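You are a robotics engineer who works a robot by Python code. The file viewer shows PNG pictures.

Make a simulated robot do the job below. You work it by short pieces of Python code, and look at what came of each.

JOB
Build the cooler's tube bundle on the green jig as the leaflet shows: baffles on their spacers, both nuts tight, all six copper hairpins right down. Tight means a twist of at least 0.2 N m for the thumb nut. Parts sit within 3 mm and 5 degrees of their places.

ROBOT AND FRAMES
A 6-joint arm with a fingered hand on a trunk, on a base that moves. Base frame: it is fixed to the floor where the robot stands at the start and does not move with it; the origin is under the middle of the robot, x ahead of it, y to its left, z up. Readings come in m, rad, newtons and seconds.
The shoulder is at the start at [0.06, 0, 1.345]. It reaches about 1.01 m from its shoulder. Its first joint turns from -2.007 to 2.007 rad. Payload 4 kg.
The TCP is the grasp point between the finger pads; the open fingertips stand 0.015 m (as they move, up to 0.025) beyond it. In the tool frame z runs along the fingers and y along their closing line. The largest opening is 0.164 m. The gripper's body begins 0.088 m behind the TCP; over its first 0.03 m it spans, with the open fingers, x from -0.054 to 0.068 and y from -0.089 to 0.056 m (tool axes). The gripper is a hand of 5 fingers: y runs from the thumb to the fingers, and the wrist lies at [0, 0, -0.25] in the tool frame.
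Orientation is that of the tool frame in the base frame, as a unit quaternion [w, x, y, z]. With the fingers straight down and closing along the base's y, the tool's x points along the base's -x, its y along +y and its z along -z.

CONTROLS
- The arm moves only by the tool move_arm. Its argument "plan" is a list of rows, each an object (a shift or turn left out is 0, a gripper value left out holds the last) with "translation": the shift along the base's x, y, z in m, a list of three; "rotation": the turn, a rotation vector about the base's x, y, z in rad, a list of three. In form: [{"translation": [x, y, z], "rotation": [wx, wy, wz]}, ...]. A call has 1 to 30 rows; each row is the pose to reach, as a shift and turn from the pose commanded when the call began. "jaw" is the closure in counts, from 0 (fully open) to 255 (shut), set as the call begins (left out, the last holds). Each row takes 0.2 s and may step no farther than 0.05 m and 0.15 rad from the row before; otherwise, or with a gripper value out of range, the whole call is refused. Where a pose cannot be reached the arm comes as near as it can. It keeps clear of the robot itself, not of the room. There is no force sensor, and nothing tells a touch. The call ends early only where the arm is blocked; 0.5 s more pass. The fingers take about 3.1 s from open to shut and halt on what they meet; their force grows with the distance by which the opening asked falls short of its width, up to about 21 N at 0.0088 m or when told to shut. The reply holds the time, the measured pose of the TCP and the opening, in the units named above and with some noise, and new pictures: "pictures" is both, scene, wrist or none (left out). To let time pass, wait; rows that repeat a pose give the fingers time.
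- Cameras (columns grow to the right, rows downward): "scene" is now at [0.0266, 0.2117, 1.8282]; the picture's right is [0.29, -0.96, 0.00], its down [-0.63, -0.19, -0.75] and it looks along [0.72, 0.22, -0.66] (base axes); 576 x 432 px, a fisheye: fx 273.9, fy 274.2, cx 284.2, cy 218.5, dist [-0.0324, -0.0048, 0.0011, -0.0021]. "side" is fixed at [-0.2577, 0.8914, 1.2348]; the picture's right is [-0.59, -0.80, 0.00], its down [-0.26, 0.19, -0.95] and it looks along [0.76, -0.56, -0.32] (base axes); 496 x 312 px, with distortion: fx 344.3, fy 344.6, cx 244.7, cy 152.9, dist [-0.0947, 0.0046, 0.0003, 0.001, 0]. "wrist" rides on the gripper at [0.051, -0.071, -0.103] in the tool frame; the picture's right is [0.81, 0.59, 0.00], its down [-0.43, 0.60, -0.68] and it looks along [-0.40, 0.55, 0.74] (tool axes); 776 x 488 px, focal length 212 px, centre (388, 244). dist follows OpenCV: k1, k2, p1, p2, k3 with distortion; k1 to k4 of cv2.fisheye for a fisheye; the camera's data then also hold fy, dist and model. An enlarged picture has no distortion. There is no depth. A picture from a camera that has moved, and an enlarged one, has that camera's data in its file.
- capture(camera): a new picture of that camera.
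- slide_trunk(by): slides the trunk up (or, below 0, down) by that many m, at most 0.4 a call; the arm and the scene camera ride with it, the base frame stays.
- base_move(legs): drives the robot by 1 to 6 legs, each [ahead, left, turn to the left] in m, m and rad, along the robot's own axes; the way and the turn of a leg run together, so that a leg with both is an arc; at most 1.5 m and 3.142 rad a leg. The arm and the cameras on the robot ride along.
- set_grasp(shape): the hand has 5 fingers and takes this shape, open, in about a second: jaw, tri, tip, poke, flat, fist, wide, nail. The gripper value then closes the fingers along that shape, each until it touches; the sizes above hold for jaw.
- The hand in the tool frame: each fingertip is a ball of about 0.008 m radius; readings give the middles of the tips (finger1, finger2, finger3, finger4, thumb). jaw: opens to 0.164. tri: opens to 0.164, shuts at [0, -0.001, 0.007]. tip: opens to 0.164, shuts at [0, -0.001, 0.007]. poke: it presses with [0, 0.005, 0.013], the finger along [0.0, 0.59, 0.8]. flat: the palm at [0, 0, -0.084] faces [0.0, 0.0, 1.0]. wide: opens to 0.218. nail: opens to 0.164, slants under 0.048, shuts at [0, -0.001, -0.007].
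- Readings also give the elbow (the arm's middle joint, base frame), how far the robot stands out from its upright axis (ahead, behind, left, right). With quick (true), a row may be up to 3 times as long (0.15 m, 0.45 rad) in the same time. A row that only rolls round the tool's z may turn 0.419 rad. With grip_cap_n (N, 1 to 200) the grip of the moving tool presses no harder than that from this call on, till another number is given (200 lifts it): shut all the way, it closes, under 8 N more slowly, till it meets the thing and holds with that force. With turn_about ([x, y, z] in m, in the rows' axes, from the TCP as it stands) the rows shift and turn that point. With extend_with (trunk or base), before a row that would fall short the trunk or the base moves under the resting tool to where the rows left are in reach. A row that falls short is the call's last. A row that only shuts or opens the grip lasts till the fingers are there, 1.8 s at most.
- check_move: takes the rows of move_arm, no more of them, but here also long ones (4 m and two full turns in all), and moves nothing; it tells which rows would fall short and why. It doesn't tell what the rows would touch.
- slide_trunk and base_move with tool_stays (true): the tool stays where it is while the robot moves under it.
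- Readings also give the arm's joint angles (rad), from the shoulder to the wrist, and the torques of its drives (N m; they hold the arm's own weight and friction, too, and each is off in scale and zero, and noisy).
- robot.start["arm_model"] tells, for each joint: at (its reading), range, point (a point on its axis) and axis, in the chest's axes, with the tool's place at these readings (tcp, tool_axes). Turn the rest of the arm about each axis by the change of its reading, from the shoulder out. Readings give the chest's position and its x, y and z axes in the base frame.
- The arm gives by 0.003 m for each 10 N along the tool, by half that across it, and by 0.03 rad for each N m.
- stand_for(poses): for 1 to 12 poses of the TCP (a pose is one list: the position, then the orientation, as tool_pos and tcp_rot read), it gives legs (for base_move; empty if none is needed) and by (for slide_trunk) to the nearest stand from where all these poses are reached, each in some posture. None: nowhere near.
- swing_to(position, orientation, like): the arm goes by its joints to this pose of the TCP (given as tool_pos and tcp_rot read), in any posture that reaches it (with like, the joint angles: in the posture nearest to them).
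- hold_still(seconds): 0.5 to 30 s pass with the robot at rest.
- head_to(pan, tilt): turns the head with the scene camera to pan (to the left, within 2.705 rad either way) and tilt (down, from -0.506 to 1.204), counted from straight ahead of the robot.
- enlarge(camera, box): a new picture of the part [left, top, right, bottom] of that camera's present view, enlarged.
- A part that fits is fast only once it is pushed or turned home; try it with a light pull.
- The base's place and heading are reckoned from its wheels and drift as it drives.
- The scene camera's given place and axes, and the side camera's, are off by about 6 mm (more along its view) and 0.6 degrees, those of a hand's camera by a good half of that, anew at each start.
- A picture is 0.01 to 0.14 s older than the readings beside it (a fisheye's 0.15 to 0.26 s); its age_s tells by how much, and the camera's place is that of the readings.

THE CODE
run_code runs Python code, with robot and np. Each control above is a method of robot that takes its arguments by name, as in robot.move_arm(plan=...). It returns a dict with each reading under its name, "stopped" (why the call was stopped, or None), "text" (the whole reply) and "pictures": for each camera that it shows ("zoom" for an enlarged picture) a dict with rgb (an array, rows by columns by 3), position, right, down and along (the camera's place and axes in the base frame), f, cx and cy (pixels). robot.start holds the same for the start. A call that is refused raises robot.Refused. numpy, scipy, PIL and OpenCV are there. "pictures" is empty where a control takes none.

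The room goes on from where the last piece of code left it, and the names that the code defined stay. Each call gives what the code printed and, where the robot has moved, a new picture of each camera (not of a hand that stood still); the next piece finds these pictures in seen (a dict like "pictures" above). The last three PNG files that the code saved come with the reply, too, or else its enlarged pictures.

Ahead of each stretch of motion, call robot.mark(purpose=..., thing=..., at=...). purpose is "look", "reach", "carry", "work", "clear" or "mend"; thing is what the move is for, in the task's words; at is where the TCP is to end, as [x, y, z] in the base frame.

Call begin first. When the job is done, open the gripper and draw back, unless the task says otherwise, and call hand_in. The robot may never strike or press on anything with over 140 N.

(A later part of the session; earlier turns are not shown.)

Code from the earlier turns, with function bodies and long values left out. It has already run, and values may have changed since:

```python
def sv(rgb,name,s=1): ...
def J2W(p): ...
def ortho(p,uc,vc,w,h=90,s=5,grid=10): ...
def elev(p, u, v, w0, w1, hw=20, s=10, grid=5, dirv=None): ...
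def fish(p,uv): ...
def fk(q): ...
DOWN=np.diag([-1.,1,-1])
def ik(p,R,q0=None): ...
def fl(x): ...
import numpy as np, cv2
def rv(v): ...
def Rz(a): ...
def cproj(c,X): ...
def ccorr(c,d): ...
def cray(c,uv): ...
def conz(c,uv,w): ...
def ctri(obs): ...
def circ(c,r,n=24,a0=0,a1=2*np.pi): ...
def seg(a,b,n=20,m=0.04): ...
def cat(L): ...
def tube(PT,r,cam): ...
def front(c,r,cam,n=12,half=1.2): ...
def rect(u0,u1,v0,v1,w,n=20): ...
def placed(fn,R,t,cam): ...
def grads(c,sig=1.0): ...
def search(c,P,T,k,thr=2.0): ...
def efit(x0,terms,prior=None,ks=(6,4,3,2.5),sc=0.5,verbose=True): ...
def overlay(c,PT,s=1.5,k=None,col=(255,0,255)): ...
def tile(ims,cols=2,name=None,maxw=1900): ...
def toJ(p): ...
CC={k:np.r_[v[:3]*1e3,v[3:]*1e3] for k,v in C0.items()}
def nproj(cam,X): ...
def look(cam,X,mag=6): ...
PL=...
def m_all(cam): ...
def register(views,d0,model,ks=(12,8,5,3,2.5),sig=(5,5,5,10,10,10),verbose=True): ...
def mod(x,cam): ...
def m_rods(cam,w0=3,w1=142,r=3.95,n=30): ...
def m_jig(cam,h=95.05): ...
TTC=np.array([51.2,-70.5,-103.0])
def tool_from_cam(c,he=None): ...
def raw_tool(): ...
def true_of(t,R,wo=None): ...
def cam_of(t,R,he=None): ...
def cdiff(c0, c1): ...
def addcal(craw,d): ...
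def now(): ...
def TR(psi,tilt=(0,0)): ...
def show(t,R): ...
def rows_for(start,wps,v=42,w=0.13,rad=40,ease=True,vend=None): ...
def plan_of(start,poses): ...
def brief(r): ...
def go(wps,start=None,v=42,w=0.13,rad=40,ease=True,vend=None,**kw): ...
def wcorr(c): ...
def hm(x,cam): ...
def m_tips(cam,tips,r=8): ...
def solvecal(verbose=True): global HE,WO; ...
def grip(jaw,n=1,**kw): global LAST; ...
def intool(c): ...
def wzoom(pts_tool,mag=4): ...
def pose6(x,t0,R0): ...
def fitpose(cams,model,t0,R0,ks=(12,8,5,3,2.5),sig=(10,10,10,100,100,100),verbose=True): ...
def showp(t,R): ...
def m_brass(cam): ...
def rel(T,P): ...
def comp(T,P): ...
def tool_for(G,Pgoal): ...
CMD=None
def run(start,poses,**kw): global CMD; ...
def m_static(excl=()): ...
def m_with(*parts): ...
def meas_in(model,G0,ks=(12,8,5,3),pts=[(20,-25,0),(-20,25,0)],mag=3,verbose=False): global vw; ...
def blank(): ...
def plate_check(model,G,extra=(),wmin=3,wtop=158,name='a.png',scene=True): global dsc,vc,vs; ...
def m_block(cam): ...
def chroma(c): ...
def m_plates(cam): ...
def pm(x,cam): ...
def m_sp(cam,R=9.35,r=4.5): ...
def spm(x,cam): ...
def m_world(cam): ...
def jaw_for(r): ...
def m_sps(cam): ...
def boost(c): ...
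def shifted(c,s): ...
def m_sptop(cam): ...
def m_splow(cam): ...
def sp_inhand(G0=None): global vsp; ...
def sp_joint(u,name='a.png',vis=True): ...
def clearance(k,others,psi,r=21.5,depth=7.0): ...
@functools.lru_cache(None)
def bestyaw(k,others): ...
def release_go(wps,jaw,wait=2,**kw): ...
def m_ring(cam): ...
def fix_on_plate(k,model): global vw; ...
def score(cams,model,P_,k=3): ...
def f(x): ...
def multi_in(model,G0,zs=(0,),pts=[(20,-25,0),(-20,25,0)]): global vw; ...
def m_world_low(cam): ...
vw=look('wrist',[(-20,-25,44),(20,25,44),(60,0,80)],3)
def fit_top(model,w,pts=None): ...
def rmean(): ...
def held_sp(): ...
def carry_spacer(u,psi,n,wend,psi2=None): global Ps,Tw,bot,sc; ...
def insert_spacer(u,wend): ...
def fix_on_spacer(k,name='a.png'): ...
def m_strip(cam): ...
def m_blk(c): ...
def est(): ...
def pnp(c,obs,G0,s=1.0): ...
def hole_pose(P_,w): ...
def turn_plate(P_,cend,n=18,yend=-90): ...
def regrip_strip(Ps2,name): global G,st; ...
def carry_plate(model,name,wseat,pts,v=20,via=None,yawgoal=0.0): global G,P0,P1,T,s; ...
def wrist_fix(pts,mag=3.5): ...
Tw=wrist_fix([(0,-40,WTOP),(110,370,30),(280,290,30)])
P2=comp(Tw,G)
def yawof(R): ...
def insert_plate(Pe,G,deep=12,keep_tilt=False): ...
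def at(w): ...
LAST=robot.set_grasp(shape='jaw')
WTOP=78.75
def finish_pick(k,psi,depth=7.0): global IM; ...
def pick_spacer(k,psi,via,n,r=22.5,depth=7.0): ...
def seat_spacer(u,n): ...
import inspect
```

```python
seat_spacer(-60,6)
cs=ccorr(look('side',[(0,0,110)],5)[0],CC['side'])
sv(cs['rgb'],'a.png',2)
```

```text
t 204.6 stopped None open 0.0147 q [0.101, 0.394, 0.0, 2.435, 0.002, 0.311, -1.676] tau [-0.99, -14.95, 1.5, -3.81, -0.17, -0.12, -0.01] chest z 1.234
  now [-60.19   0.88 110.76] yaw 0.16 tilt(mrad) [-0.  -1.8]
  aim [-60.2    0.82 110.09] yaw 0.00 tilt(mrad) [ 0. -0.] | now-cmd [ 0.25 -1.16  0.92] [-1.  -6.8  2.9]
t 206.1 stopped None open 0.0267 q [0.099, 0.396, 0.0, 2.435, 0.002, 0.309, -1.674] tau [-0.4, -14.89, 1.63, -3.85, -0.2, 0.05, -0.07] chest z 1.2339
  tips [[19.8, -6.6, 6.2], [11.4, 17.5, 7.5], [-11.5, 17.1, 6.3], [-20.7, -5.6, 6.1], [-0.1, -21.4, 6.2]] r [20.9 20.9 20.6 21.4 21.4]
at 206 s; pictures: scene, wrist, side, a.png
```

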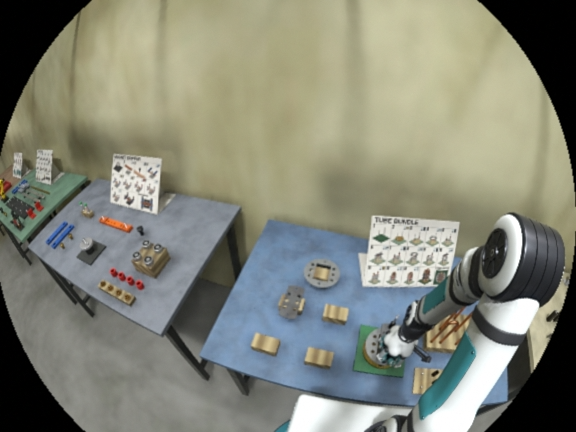

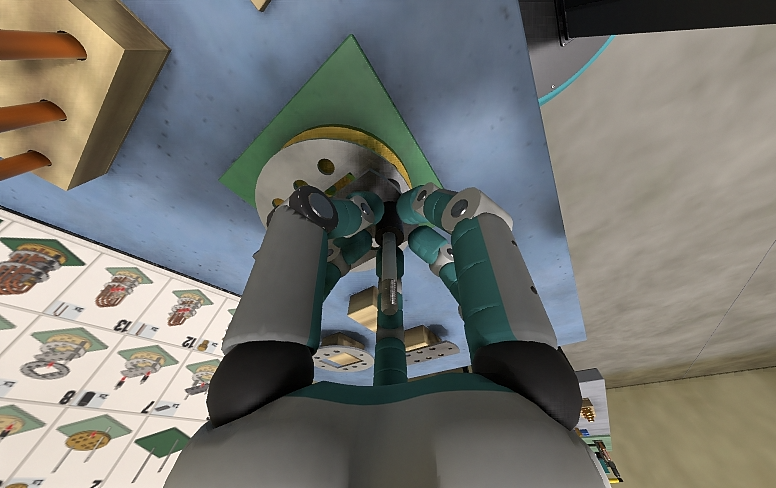

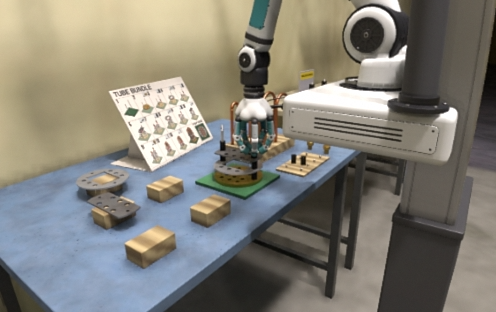

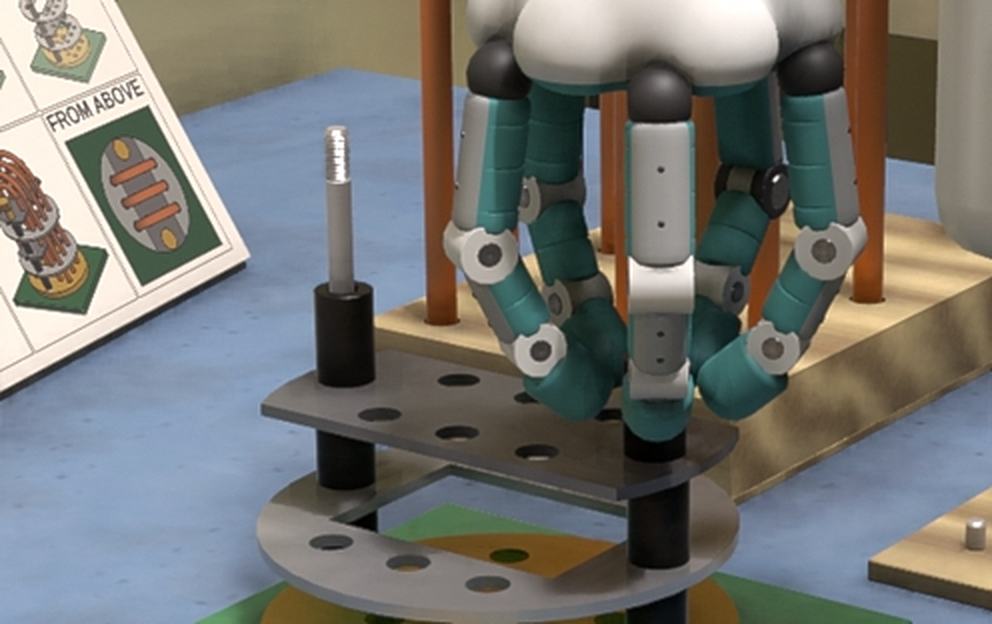

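```python
import linecache
ks=[k for k in linecache.cache if not k.endswith('.py') or 'piece' in k]
print(len(ks),ks[:5],ks[-3:])
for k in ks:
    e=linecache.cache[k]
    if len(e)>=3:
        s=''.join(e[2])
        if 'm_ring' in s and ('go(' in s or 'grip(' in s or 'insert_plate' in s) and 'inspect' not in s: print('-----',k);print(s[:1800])
blank()
```

```text
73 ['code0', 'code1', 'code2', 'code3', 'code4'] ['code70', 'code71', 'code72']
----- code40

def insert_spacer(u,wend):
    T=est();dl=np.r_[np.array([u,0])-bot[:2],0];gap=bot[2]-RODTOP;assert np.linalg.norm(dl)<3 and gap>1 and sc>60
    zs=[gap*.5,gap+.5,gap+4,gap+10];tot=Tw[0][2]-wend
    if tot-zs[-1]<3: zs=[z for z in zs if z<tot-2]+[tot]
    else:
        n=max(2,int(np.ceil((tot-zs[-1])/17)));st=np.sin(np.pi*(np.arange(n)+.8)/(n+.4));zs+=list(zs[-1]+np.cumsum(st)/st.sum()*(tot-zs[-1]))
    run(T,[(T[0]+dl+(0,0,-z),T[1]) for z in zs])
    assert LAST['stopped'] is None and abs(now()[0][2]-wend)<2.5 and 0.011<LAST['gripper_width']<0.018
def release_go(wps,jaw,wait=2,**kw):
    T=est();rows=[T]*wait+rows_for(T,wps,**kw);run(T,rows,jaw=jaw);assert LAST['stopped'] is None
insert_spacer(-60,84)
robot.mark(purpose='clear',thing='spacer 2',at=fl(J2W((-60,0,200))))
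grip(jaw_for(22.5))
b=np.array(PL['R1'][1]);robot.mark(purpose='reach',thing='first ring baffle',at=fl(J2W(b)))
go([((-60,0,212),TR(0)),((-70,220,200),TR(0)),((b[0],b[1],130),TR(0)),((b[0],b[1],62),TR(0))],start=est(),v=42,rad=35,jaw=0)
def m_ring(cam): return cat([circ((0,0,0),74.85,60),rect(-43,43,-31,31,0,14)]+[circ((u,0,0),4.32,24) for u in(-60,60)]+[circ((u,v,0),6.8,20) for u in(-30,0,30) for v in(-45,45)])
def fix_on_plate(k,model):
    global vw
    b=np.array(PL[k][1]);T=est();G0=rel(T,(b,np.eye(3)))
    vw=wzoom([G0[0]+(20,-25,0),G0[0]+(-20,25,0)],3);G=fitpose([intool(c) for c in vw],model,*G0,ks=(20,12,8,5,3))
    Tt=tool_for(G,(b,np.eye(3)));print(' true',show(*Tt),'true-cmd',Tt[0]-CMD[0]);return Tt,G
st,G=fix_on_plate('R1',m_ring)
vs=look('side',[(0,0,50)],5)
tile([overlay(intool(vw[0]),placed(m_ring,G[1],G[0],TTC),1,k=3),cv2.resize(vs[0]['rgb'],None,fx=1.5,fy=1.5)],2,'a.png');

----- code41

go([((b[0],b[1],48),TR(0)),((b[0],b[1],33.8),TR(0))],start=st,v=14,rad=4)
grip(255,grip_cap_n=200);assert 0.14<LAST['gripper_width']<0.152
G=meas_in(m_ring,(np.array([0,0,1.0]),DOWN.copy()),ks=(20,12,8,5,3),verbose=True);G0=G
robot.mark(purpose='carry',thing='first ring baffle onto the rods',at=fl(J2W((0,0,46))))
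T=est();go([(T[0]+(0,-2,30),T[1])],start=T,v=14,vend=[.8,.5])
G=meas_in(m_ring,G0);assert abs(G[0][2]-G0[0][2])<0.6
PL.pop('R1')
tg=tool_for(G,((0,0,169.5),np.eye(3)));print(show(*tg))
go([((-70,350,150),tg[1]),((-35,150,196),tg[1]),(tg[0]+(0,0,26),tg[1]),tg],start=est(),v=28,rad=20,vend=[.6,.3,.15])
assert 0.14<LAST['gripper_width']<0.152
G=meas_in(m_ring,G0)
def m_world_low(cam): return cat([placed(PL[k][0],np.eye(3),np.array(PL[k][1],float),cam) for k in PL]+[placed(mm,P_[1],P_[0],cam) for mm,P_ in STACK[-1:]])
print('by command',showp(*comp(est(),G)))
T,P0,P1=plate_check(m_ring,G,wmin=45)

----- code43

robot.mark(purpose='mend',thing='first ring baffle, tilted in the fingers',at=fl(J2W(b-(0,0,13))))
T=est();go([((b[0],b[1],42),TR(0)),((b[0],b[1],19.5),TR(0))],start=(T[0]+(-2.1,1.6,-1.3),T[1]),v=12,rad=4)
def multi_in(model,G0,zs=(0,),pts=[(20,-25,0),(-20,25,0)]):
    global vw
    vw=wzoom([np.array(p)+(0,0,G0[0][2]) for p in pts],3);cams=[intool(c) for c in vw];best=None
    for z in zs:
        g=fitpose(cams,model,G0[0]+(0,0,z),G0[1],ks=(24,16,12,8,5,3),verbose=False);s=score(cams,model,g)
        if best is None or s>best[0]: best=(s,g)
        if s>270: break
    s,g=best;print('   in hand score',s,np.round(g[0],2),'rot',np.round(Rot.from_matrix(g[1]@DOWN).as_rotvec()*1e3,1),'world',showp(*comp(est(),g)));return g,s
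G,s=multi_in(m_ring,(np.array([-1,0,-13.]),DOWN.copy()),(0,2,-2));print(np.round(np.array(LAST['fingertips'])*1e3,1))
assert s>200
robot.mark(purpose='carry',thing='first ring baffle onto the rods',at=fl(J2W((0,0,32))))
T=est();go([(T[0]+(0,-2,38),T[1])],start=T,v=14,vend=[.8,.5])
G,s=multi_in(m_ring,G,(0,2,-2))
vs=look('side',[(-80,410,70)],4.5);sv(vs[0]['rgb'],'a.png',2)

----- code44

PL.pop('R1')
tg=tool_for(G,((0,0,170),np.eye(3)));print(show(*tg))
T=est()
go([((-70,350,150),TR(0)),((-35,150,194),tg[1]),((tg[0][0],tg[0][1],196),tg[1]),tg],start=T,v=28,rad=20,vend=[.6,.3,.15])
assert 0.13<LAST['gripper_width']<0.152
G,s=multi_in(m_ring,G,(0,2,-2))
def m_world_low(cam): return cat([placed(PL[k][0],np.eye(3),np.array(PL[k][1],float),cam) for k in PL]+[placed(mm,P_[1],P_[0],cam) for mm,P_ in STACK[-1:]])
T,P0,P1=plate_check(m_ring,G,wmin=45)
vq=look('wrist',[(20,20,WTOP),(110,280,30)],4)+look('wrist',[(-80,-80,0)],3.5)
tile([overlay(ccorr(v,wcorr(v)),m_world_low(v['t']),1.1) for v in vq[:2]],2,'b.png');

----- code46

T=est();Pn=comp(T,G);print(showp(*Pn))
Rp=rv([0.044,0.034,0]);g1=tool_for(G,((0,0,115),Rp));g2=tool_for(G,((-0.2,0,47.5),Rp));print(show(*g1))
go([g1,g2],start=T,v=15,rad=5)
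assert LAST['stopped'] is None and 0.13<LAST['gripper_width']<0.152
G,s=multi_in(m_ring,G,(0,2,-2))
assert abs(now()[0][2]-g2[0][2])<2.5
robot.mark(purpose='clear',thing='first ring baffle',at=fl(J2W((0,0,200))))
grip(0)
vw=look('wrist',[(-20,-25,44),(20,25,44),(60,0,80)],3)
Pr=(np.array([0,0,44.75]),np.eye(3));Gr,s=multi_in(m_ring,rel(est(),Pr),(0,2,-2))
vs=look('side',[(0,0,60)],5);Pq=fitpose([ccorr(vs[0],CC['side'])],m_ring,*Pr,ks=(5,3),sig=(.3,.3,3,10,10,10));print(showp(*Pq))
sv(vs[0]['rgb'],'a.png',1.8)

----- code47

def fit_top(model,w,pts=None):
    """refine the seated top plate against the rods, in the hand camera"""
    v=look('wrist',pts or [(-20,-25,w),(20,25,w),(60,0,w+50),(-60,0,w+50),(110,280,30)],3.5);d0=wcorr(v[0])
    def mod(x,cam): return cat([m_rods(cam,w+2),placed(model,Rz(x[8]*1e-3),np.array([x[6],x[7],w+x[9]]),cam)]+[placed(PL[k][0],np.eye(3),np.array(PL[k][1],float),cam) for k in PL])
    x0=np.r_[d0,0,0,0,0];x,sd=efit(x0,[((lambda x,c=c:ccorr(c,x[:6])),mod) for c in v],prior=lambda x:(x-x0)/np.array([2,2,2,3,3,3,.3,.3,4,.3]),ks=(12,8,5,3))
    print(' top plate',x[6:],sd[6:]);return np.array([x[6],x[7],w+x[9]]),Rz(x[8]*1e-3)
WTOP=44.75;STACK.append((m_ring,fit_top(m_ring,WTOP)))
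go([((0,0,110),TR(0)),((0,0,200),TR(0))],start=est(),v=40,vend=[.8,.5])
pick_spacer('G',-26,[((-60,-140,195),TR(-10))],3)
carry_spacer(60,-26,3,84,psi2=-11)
at 206 s; pictures: z.png
```

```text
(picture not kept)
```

```python
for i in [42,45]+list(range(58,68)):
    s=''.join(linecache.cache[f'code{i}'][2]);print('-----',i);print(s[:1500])
blank()
```

```text
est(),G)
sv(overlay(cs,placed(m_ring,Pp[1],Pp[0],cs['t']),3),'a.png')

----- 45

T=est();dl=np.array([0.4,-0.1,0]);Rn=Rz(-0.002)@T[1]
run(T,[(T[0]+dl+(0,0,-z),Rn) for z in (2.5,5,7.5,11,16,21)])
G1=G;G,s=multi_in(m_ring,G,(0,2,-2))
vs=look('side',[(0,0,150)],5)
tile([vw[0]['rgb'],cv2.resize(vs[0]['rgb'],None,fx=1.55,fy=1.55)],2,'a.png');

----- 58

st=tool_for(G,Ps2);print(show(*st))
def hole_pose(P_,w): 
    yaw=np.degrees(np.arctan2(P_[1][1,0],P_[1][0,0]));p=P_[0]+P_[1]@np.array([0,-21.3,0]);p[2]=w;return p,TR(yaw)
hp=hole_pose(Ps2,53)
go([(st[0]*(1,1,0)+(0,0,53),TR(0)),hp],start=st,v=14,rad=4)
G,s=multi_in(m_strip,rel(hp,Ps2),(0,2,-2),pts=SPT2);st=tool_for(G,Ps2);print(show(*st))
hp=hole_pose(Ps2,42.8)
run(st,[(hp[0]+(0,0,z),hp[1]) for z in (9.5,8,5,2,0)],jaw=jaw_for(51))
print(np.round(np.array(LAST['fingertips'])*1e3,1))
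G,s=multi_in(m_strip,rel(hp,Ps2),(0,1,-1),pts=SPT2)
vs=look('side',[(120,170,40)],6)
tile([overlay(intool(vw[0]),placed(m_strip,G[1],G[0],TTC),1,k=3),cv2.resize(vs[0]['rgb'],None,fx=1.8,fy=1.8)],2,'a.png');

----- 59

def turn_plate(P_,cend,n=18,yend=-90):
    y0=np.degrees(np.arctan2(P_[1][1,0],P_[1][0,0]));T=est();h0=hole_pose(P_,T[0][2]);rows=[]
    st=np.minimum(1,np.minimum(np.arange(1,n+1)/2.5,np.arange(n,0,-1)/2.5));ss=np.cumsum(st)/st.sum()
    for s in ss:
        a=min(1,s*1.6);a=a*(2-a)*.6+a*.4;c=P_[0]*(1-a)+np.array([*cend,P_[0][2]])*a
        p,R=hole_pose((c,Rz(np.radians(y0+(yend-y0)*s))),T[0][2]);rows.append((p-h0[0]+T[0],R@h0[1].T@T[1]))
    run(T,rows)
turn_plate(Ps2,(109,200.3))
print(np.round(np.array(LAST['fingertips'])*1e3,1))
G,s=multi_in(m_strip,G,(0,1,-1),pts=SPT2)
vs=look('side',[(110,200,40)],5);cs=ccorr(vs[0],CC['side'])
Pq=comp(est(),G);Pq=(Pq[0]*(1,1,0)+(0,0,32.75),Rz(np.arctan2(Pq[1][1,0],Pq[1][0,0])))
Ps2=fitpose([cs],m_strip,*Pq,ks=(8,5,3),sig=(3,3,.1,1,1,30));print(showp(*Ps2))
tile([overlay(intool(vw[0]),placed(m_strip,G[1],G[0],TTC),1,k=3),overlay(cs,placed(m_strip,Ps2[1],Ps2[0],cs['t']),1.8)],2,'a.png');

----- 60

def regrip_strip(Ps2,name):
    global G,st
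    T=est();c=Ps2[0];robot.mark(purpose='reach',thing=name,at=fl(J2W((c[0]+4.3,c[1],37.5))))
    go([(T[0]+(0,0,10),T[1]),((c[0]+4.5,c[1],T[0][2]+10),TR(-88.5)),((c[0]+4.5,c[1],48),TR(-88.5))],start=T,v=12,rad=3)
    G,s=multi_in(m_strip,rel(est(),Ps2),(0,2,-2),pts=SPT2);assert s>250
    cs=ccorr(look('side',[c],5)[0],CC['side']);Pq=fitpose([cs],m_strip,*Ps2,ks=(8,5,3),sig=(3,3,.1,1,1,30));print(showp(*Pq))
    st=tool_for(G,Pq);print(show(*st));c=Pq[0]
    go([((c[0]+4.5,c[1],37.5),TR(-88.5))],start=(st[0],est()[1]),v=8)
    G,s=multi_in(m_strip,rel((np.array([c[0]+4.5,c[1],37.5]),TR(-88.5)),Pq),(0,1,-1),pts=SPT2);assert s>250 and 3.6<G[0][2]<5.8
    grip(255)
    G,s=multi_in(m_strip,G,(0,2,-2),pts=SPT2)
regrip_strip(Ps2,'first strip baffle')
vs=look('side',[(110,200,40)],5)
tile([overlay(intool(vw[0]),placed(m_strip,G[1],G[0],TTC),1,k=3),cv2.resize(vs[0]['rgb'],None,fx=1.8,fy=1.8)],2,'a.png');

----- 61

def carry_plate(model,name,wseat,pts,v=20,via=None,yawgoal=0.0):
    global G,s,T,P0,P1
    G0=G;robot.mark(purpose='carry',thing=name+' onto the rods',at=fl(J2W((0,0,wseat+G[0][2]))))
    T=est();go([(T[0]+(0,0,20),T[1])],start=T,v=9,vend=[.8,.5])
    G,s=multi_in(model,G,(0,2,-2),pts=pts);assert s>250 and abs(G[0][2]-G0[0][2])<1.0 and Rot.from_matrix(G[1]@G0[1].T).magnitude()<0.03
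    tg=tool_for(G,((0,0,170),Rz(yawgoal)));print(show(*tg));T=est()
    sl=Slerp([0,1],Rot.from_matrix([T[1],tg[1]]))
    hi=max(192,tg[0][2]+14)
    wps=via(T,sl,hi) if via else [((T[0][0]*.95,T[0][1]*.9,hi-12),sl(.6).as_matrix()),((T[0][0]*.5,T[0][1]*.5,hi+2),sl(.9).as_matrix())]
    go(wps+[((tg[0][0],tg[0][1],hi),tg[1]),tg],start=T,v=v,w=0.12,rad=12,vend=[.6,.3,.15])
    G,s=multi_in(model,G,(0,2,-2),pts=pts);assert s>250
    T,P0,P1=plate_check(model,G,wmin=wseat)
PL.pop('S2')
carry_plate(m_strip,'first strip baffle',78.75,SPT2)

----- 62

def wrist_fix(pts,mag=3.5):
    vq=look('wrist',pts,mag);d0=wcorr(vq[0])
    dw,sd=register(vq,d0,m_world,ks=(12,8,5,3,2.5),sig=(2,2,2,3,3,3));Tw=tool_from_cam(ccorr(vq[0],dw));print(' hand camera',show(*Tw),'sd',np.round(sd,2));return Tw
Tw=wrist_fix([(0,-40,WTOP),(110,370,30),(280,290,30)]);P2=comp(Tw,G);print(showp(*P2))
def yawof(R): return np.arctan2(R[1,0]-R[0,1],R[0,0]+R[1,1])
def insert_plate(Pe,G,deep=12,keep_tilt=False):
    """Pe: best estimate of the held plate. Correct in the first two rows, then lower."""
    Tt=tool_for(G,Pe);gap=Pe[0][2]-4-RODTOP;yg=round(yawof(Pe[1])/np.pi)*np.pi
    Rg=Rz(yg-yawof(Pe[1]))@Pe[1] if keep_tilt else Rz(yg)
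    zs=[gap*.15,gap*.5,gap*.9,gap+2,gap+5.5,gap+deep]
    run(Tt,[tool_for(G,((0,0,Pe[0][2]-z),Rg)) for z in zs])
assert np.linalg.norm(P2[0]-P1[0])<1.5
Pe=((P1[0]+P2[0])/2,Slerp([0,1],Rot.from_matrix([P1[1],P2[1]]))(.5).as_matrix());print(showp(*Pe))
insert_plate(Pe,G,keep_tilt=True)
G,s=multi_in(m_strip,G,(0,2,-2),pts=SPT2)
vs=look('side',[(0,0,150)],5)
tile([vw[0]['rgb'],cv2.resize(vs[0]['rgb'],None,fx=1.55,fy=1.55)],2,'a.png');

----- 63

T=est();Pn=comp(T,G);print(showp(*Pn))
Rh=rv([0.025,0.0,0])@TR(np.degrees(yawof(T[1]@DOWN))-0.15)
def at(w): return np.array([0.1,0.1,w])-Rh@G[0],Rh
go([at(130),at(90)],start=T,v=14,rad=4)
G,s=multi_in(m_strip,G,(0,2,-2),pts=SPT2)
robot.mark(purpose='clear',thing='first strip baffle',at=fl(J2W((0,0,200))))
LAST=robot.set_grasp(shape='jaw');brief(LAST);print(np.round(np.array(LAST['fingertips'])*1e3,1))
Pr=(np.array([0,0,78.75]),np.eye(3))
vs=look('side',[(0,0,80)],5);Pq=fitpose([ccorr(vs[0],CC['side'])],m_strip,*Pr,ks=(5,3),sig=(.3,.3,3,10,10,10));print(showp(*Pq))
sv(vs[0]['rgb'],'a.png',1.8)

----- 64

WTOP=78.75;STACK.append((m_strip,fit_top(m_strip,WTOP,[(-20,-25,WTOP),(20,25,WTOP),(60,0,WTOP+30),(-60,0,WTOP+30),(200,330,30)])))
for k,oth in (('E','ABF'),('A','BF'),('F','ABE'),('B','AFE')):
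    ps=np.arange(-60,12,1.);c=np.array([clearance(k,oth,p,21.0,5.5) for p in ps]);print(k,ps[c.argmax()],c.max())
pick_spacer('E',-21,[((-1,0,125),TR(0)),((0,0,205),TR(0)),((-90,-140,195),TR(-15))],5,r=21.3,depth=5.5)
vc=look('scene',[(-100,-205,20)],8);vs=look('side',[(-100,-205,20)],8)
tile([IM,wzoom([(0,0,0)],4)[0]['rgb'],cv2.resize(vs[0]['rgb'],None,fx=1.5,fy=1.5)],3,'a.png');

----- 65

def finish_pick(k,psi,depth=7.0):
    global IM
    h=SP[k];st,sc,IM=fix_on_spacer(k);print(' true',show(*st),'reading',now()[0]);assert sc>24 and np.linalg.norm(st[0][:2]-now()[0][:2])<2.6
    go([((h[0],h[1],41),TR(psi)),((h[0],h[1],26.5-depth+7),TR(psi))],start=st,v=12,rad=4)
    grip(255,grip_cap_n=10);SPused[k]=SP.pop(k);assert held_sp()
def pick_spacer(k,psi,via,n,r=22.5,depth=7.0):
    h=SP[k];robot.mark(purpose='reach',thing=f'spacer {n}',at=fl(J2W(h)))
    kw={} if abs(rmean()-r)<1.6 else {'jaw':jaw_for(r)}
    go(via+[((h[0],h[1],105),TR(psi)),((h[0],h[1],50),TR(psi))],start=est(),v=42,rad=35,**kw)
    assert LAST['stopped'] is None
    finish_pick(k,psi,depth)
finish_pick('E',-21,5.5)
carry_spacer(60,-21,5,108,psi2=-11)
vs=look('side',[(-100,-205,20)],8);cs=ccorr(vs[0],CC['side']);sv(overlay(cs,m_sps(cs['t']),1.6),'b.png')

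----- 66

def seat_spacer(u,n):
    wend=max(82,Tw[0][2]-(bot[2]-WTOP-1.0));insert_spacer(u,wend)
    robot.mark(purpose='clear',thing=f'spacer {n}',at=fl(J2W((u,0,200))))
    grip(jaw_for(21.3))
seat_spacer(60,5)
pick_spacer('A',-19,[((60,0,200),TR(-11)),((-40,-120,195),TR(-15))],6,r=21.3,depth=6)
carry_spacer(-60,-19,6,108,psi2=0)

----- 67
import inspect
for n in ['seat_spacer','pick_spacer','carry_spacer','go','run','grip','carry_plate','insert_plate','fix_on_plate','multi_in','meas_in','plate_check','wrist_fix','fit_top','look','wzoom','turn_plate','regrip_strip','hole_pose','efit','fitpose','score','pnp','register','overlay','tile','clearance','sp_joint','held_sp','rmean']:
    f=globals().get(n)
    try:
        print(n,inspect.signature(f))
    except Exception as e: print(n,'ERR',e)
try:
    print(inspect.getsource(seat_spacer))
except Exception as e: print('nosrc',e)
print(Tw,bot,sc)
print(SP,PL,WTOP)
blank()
at 206 s; pictures: z.png
```

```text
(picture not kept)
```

```python
b=np.array(PL['R2'][1]);robot.mark(purpose='reach',thing='second ring baffle',at=fl(J2W(b+(0,0,4.3))))
go([((-60,0,212),TR(0)),((130,170,200),TR(0)),((b[0],b[1],135),TR(0)),((b[0],b[1],60),TR(0))],start=est(),v=42,rad=35,jaw=0)
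assert LAST['stopped'] is None
st,G=fix_on_plate('R2',m_ring);print(np.round(np.array(LAST['fingertips'])*1e3,1))
vs=look('side',[(0,0,90),b],5)
cs=ccorr(vs[1],CC['side']);Pq=fitpose([cs],m_ring,b,np.eye(3),ks=(8,5,3),sig=(3,3,.1,1,1,30));print(showp(*Pq))
tile([overlay(intool(vw[0]),placed(m_ring,G[1],G[0],TTC),1,k=3),cv2.resize(vs[0]['rgb'],None,fx=1.5,fy=1.5),overlay(cs,placed(m_ring,Pq[1],Pq[0],cs['t']),1.5)],2,'a.png');
```

```text
t 210.2 stopped None open 0.164 q [-0.363, 1.288, 0.0, 0.817, 0.0, 1.031, -1.21] tau [0.31, -29.51, 1.69, -8.96, -0.25, 0.15, -0.08] chest z 1.2339
  now [281.05 291.12  58.89] yaw 0.16 tilt(mrad) [-2.5 -1.8]
  aim [280.47 290.24  60.  ] yaw 0.00 tilt(mrad) [0. 0.] | now-cmd [ 0.83 -0.34 -0.86] [-3.5 -6.8  2.8]
 fit: [(80, 157, 0.96), (82, 151, 0.87)]
  sd [0.026  0.029  0.0461 0.9627 0.7859 0.4917]
 true [280.07 289.22  66.02] yaw 0.12 tilt(mrad) [ 1.8 50.5] true-cmd [-0.1522 -2.2397  6.2681]
[[ 86.9 -28.    7.4]
 [ 53.1  72.7   6.6]
 [-52.7  73.    7.2]
 [-86.1 -27.1   5.9]
 [ -0.1 -90.2   6.4]]
 fit: [(193, 210, 0.16)]
  sd [0.2322 0.1334 0.097  0.6467 0.6001 1.6007]
[280.62 290.22  32.77] yaw(mrad) 1.4 tilt(mrad) [ 0.1 -0.4]
at 210 s; pictures: scene, wrist, side, a.png
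```

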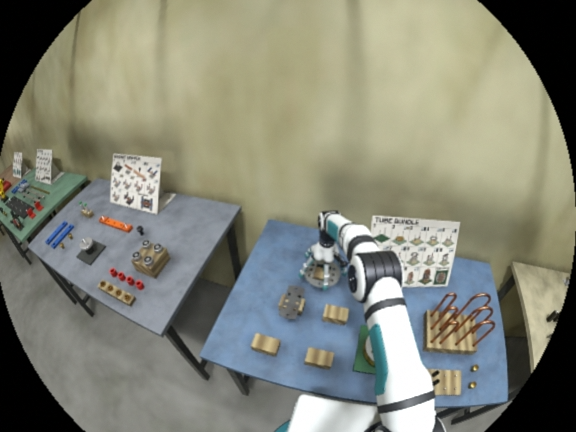

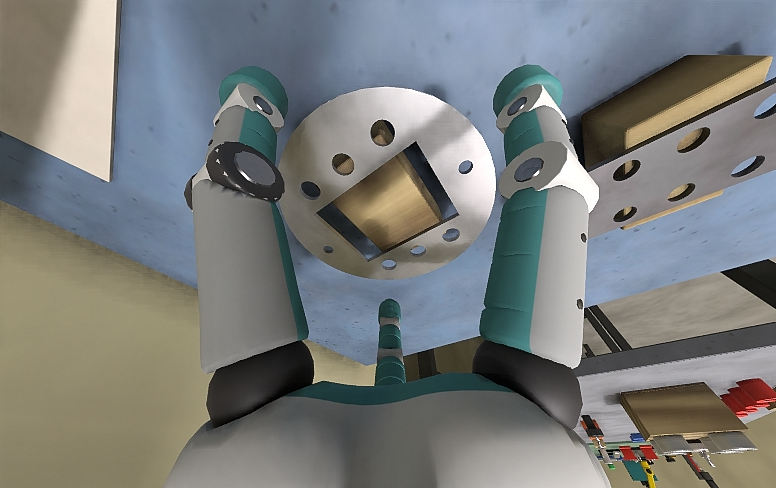

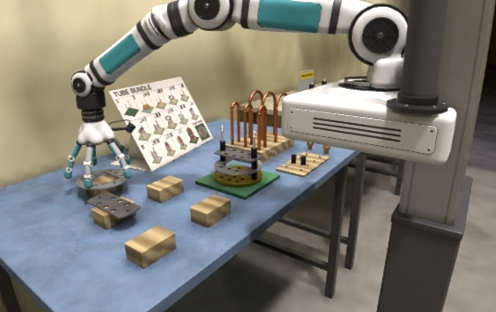

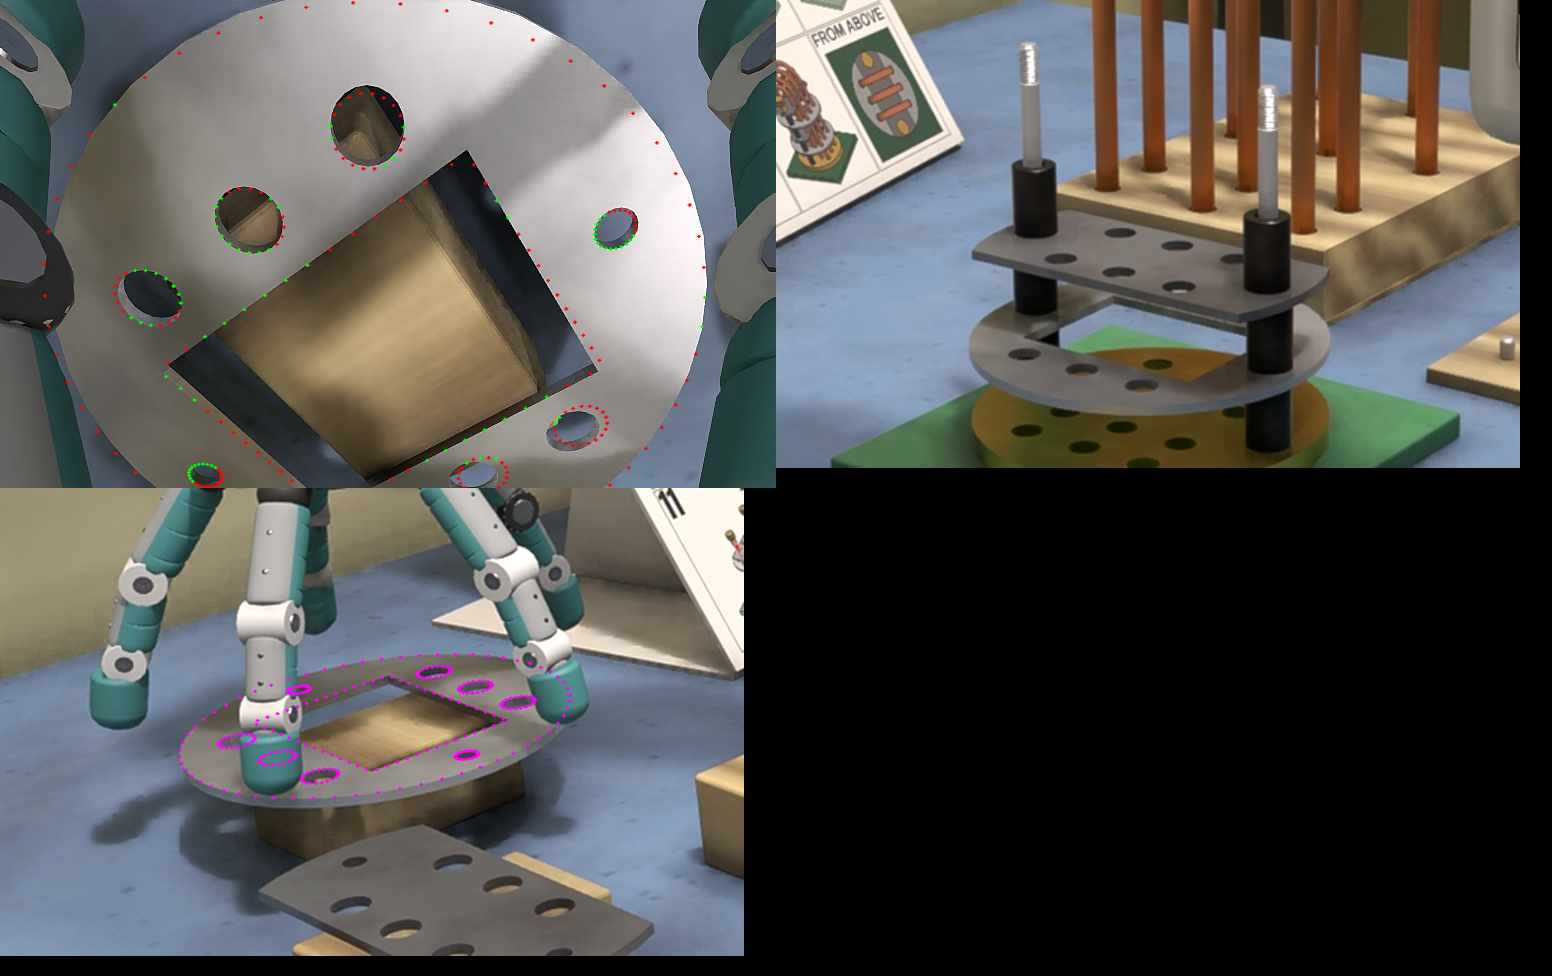

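```python
Pb=(np.array([280.55,290.23,32.77]),Rz(0.001))
G,s=multi_in(m_ring,rel(now(),Pb),(0,-2,2,-4),pts=[(20,-25,0),(-20,25,0)])
st=tool_for(G,Pb);print(show(*st),'cmd',CMD[0],'est',est()[0])
tile([overlay(intool(c),placed(m_ring,G[1],G[0],TTC),1,k=3) for c in vw],2,'a.png');
```

```text
in hand score 405 [-1.12 -2.69 26.07] rot [-0.4  0.8  4.2] world [280.49 288.45  33.19] yaw(mrad) -4.2 tilt(mrad) [0.4 0.8]
[279.4  292.92  58.84] yaw 0.30 tilt(mrad) [-0.4 -0.8] cmd [280.223  291.4557  59.7531] est [279.3946 291.499   59.5659]
at 210 s; pictures: a.png
```

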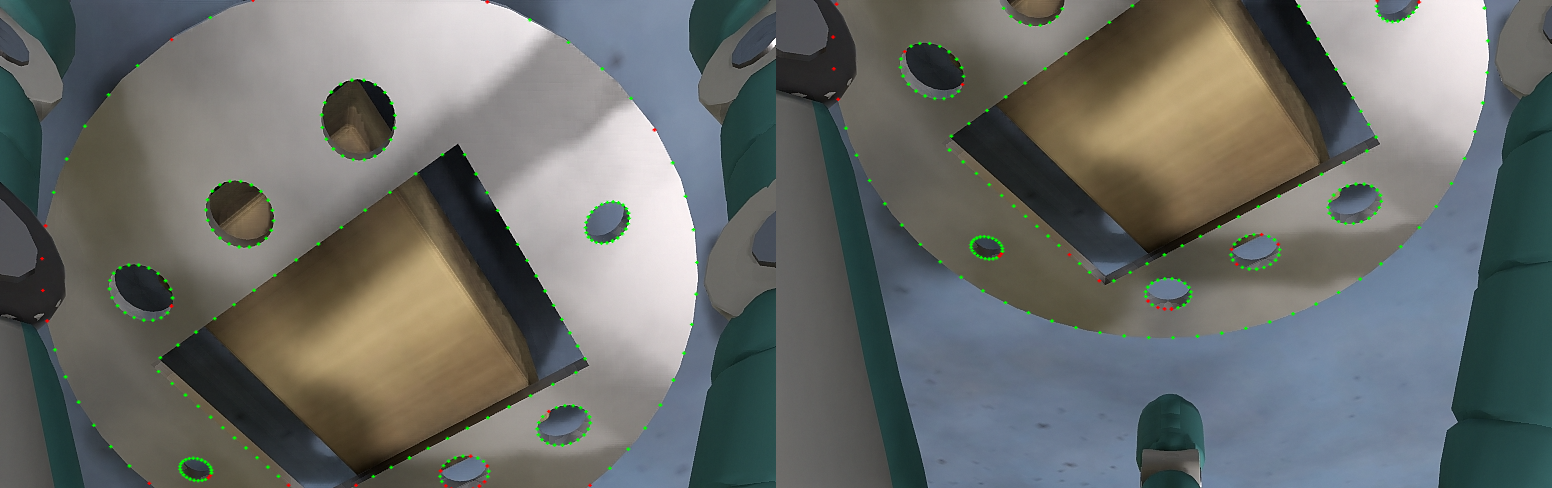

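```python
c=Pb[0];Rg=TR(0.05)
go([((c[0],c[1],48),Rg),((c[0],c[1],37.1),Rg)],start=st,v=12,rad=4)
G,s=multi_in(m_ring,(np.array([0,0,4.3]),DOWN.copy()),(0,1,-1));assert s>250 and 3.6<G[0][2]<5.2 and np.hypot(*G[0][:2])<1.5
grip(255,grip_cap_n=200)
G,s=multi_in(m_ring,G,(0,2,-2))
tile([overlay(intool(c),placed(m_ring,G[1],G[0],TTC),1,k=3) for c in vw],2,'a.png');
```

```text
t 211.5 stopped None open 0.164 q [-0.358, 1.335, 0.0, 0.784, -0.002, 1.019, -1.206] tau [-0.69, -30.04, 1.8, -8.7, -0.24, 0.0, -0.02] chest z 1.2339
  now [280.94 287.58  37.3 ] yaw -0.25 tilt(mrad) [-1.6  1.2]
  aim [280.55 290.23  37.1 ] yaw 0.05 tilt(mrad) [0. 0.] | now-cmd [-0.43 -1.18 -0.72] [-3.  -4.5  0. ]
   in hand score 339 [0.54 1.14 4.09] rot [-1.6 -0.8 -4.6] world [279.95 290.    33.7 ] yaw(mrad) 0.2 tilt(mrad) [2. 0.]
t 213.1 stopped None open 0.1464 q [-0.36, 1.337, 0.0, 0.784, -0.003, 1.021, -1.204] tau [-0.92, -30.11, 1.74, -8.59, -0.16, 0.06, 0.0] chest z 1.2339
  tips [[75.3, -25.5, 7.5], [47.4, 64.8, 6.8], [-47.8, 65.4, 6.6], [-74.9, -25.2, 6.6], [-0.3, -78.9, 8.0]] r [79.5 80.3 81.  79.  78.9]
   in hand score 336 [0.15 0.76 4.46] rot [-2.9 -0.1 -4. ] world [280.35 289.58  33.32] yaw(mrad) -0.3 tilt(mrad) [3.3 0.7]
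at 213 s; pictures: scene, wrist, side, a.png
```

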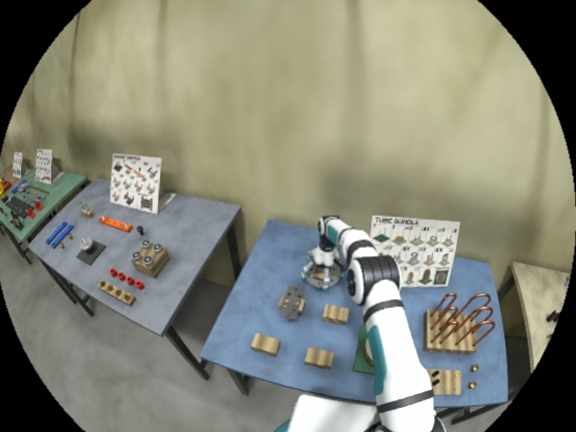

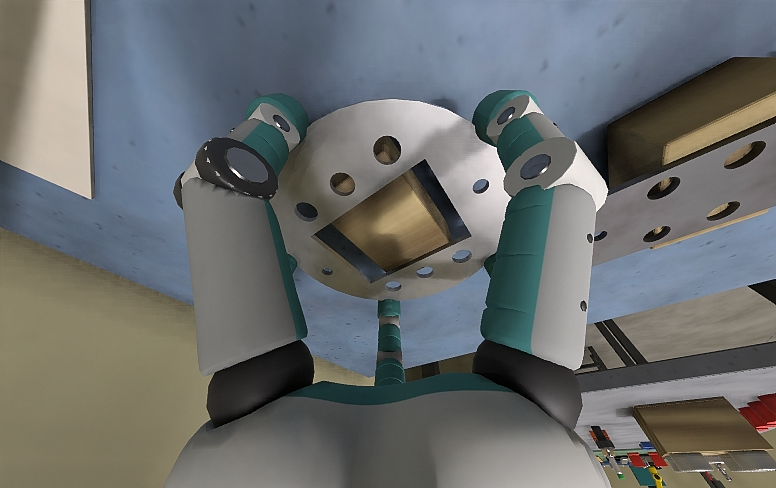

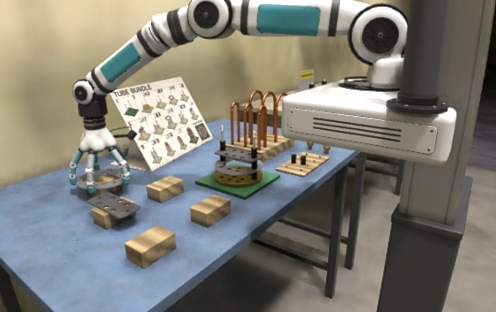

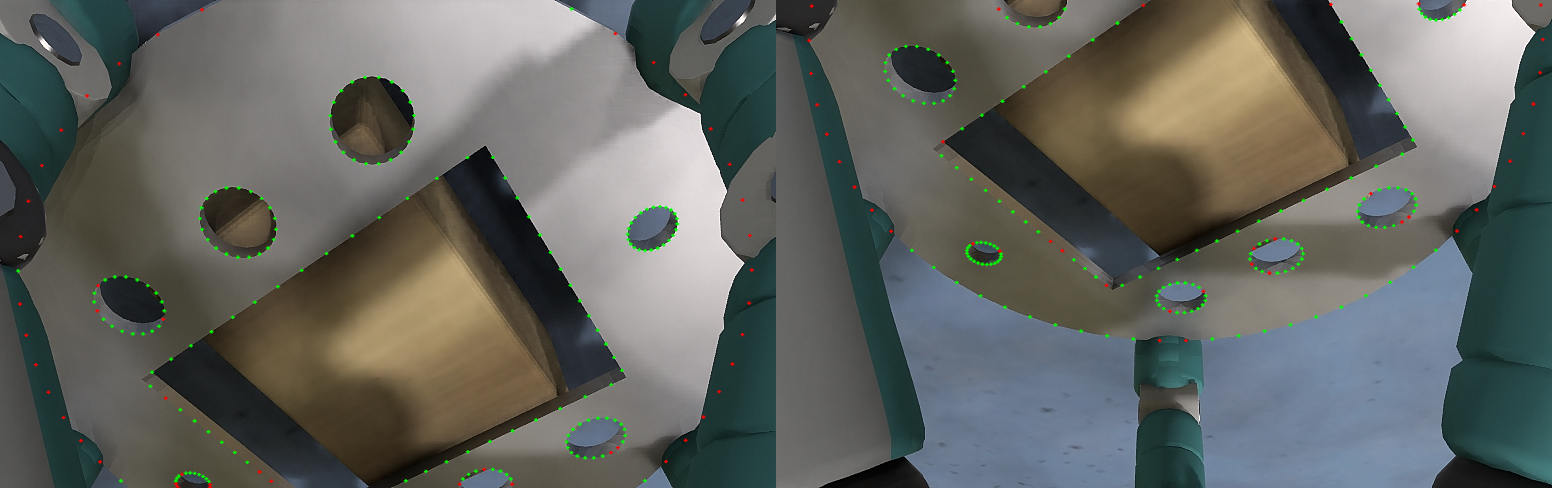

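```python
PL.pop('R2')
RP=[(20,-25,0),(-20,25,0)]
carry_plate(m_ring,'second ring baffle',112.75,RP,v=24)
Tw=wrist_fix([(0,-40,WTOP),(0,20,WTOP),(110,370,30)]);P2=comp(Tw,G);print(showp(*P2))
```

```text
t 214.4 stopped None open 0.1461 q [-0.36, 1.29, 0.0, 0.819, -0.002, 1.03, -1.204] tau [0.12, -33.25, 1.85, -10.45, -0.2, 0.01, -0.1] chest z 1.2338
  now [280.15 287.9   56.73] yaw -0.37 tilt(mrad) [-1.6  0.4]
  aim [280.56 288.81  57.83] yaw -0.25 tilt(mrad) [0.4 0.8] | now-cmd [-1.22 -0.87 -1.28] [-3.1 -5.3 -2.1]
   in hand score 347 [0.18 0.9  4.69] rot [-4.9  0.2 -0.4] world [280.25 289.75  53.04] yaw(mrad) -4.0 tilt(mrad) [5.3 1. ]
[  0.18  -0.87 174.7 ] yaw -0.02 tilt(mrad) [-4.9 -0.2]
t 219.9 stopped None open 0.0761 q [0.094, 0.305, 0.0, 2.262, 0.007, 0.583, -1.662] tau [1.97, -11.79, 1.6, -5.08, -0.93, -1.38, -0.14] chest z 1.2341
  now [ -0.14   0.49 178.93] yaw -0.46 tilt(mrad) [4.2 8.5]
  aim [  0.18  -0.87 174.7 ] yaw -0.02 tilt(mrad) [-4.9 -0.2] | now-cmd [-1.13  1.4   4.05] [ 8.1  3.7 -7.6]
   in hand score 50 [1.17 1.42 5.82] rot [ 31.5  44.6 -35.3] world [ -0.41  -0.3  169.05] yaw(mrad) 34.6 tilt(mrad) [-37.2  43.8]
Traceback (most recent call last):
  File "code77", line 3, in <module>
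    carry_plate(m_ring,'second ring baffle',112.75,RP,v=24)
    ~~~~~~~~~~~^^^^^^^^^^^^^^^^^^^^^^^^^^^^^^^^^^^^^^^^^^^^
  File "code61", line 12, in carry_plate
    G,s=multi_in(model,G,(0,2,-2),pts=pts);assert s>250
                                                  ^^^^^
AssertionError
at 220 s; pictures: scene, wrist, side, 742_zoom.png, 746_zoom.png, 747_zoom.png
```

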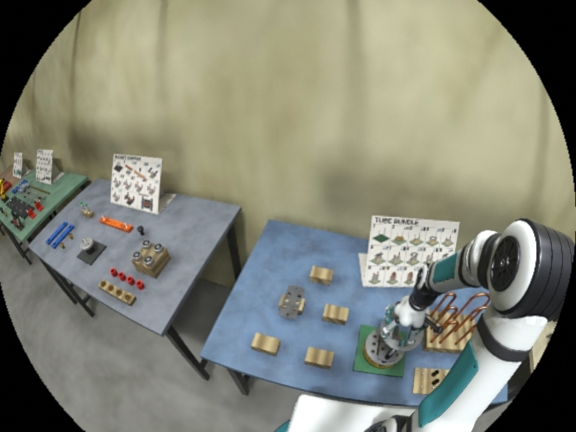

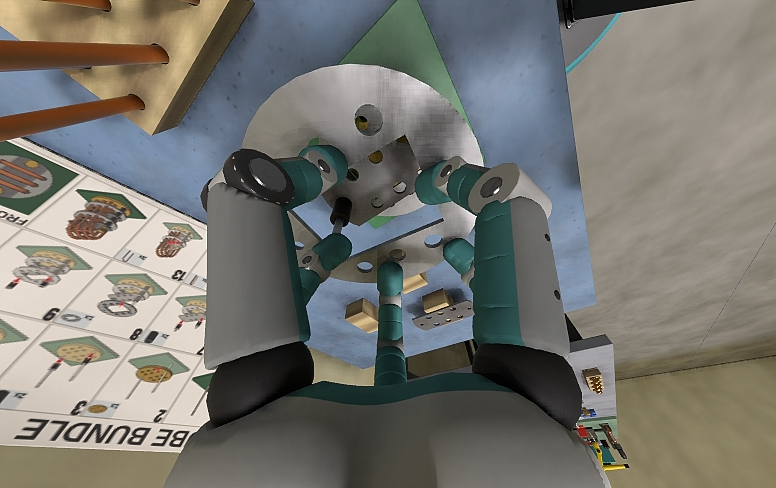

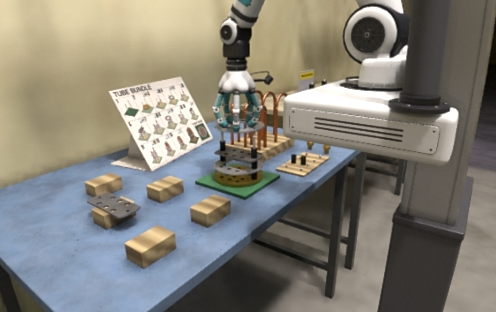

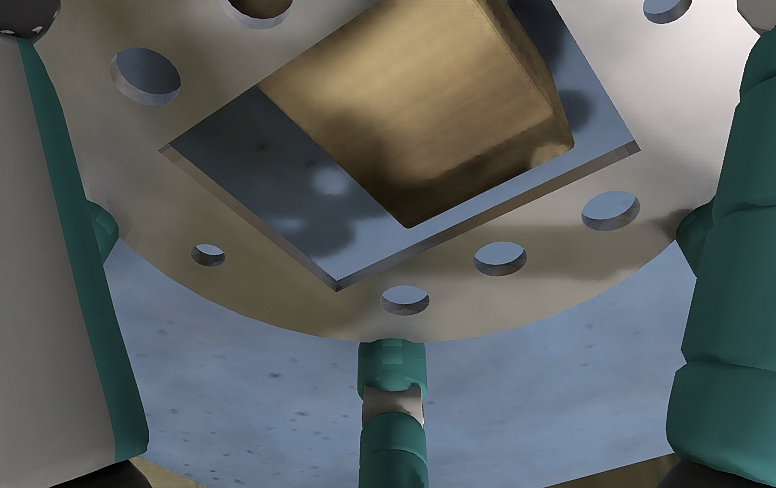

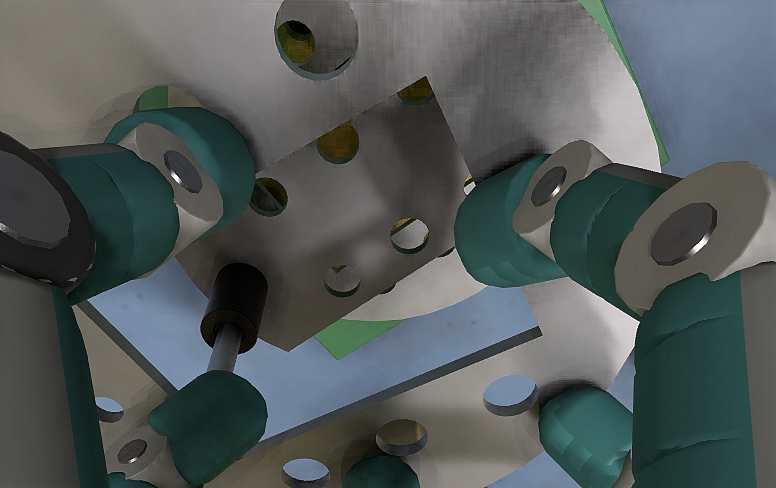

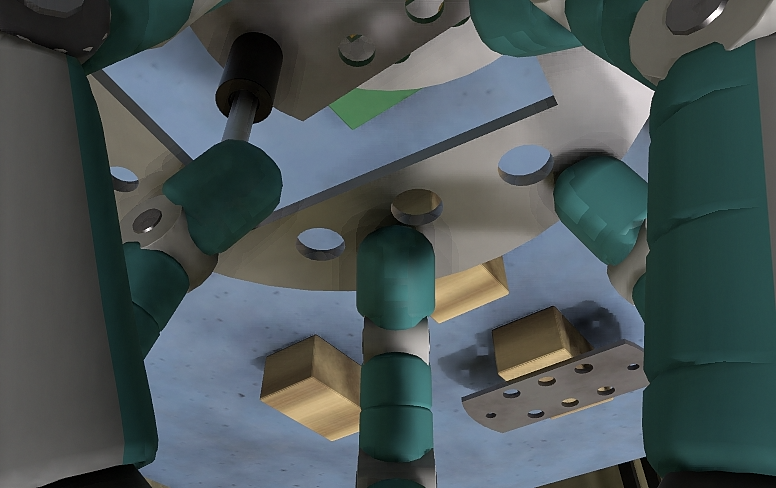

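```python
print(np.round(np.array(LAST['fingertips'])*1e3,1))
T=now();print(show(*T))
vs=look('side',[(0,0,160)],6);vc=look('scene',[(0,0,150)],7)
vw=wzoom([(0,0,15),(30,-40,15),(-30,30,15),(-50,-20,15)],3)
tile([cv2.resize(vs[0]['rgb'],None,fx=2,fy=2),cv2.resize(vc[0]['rgb'],None,fx=1.2,fy=1.2)],2,'a.png')
tile([c['rgb'] for c in vw],2,'b.png');
```

```text
[[ 36.5 -11.9   6.5]
 [ 26.8  42.6   7.6]
 [-21.5  31.    5.7]
 [-34.  -10.4   5.5]
 [  0.8 -51.7   8. ]]
[ -0.14   0.49 178.93] yaw -0.46 tilt(mrad) [4.2 8.5]
at 220 s; pictures: a.png, b.png
```

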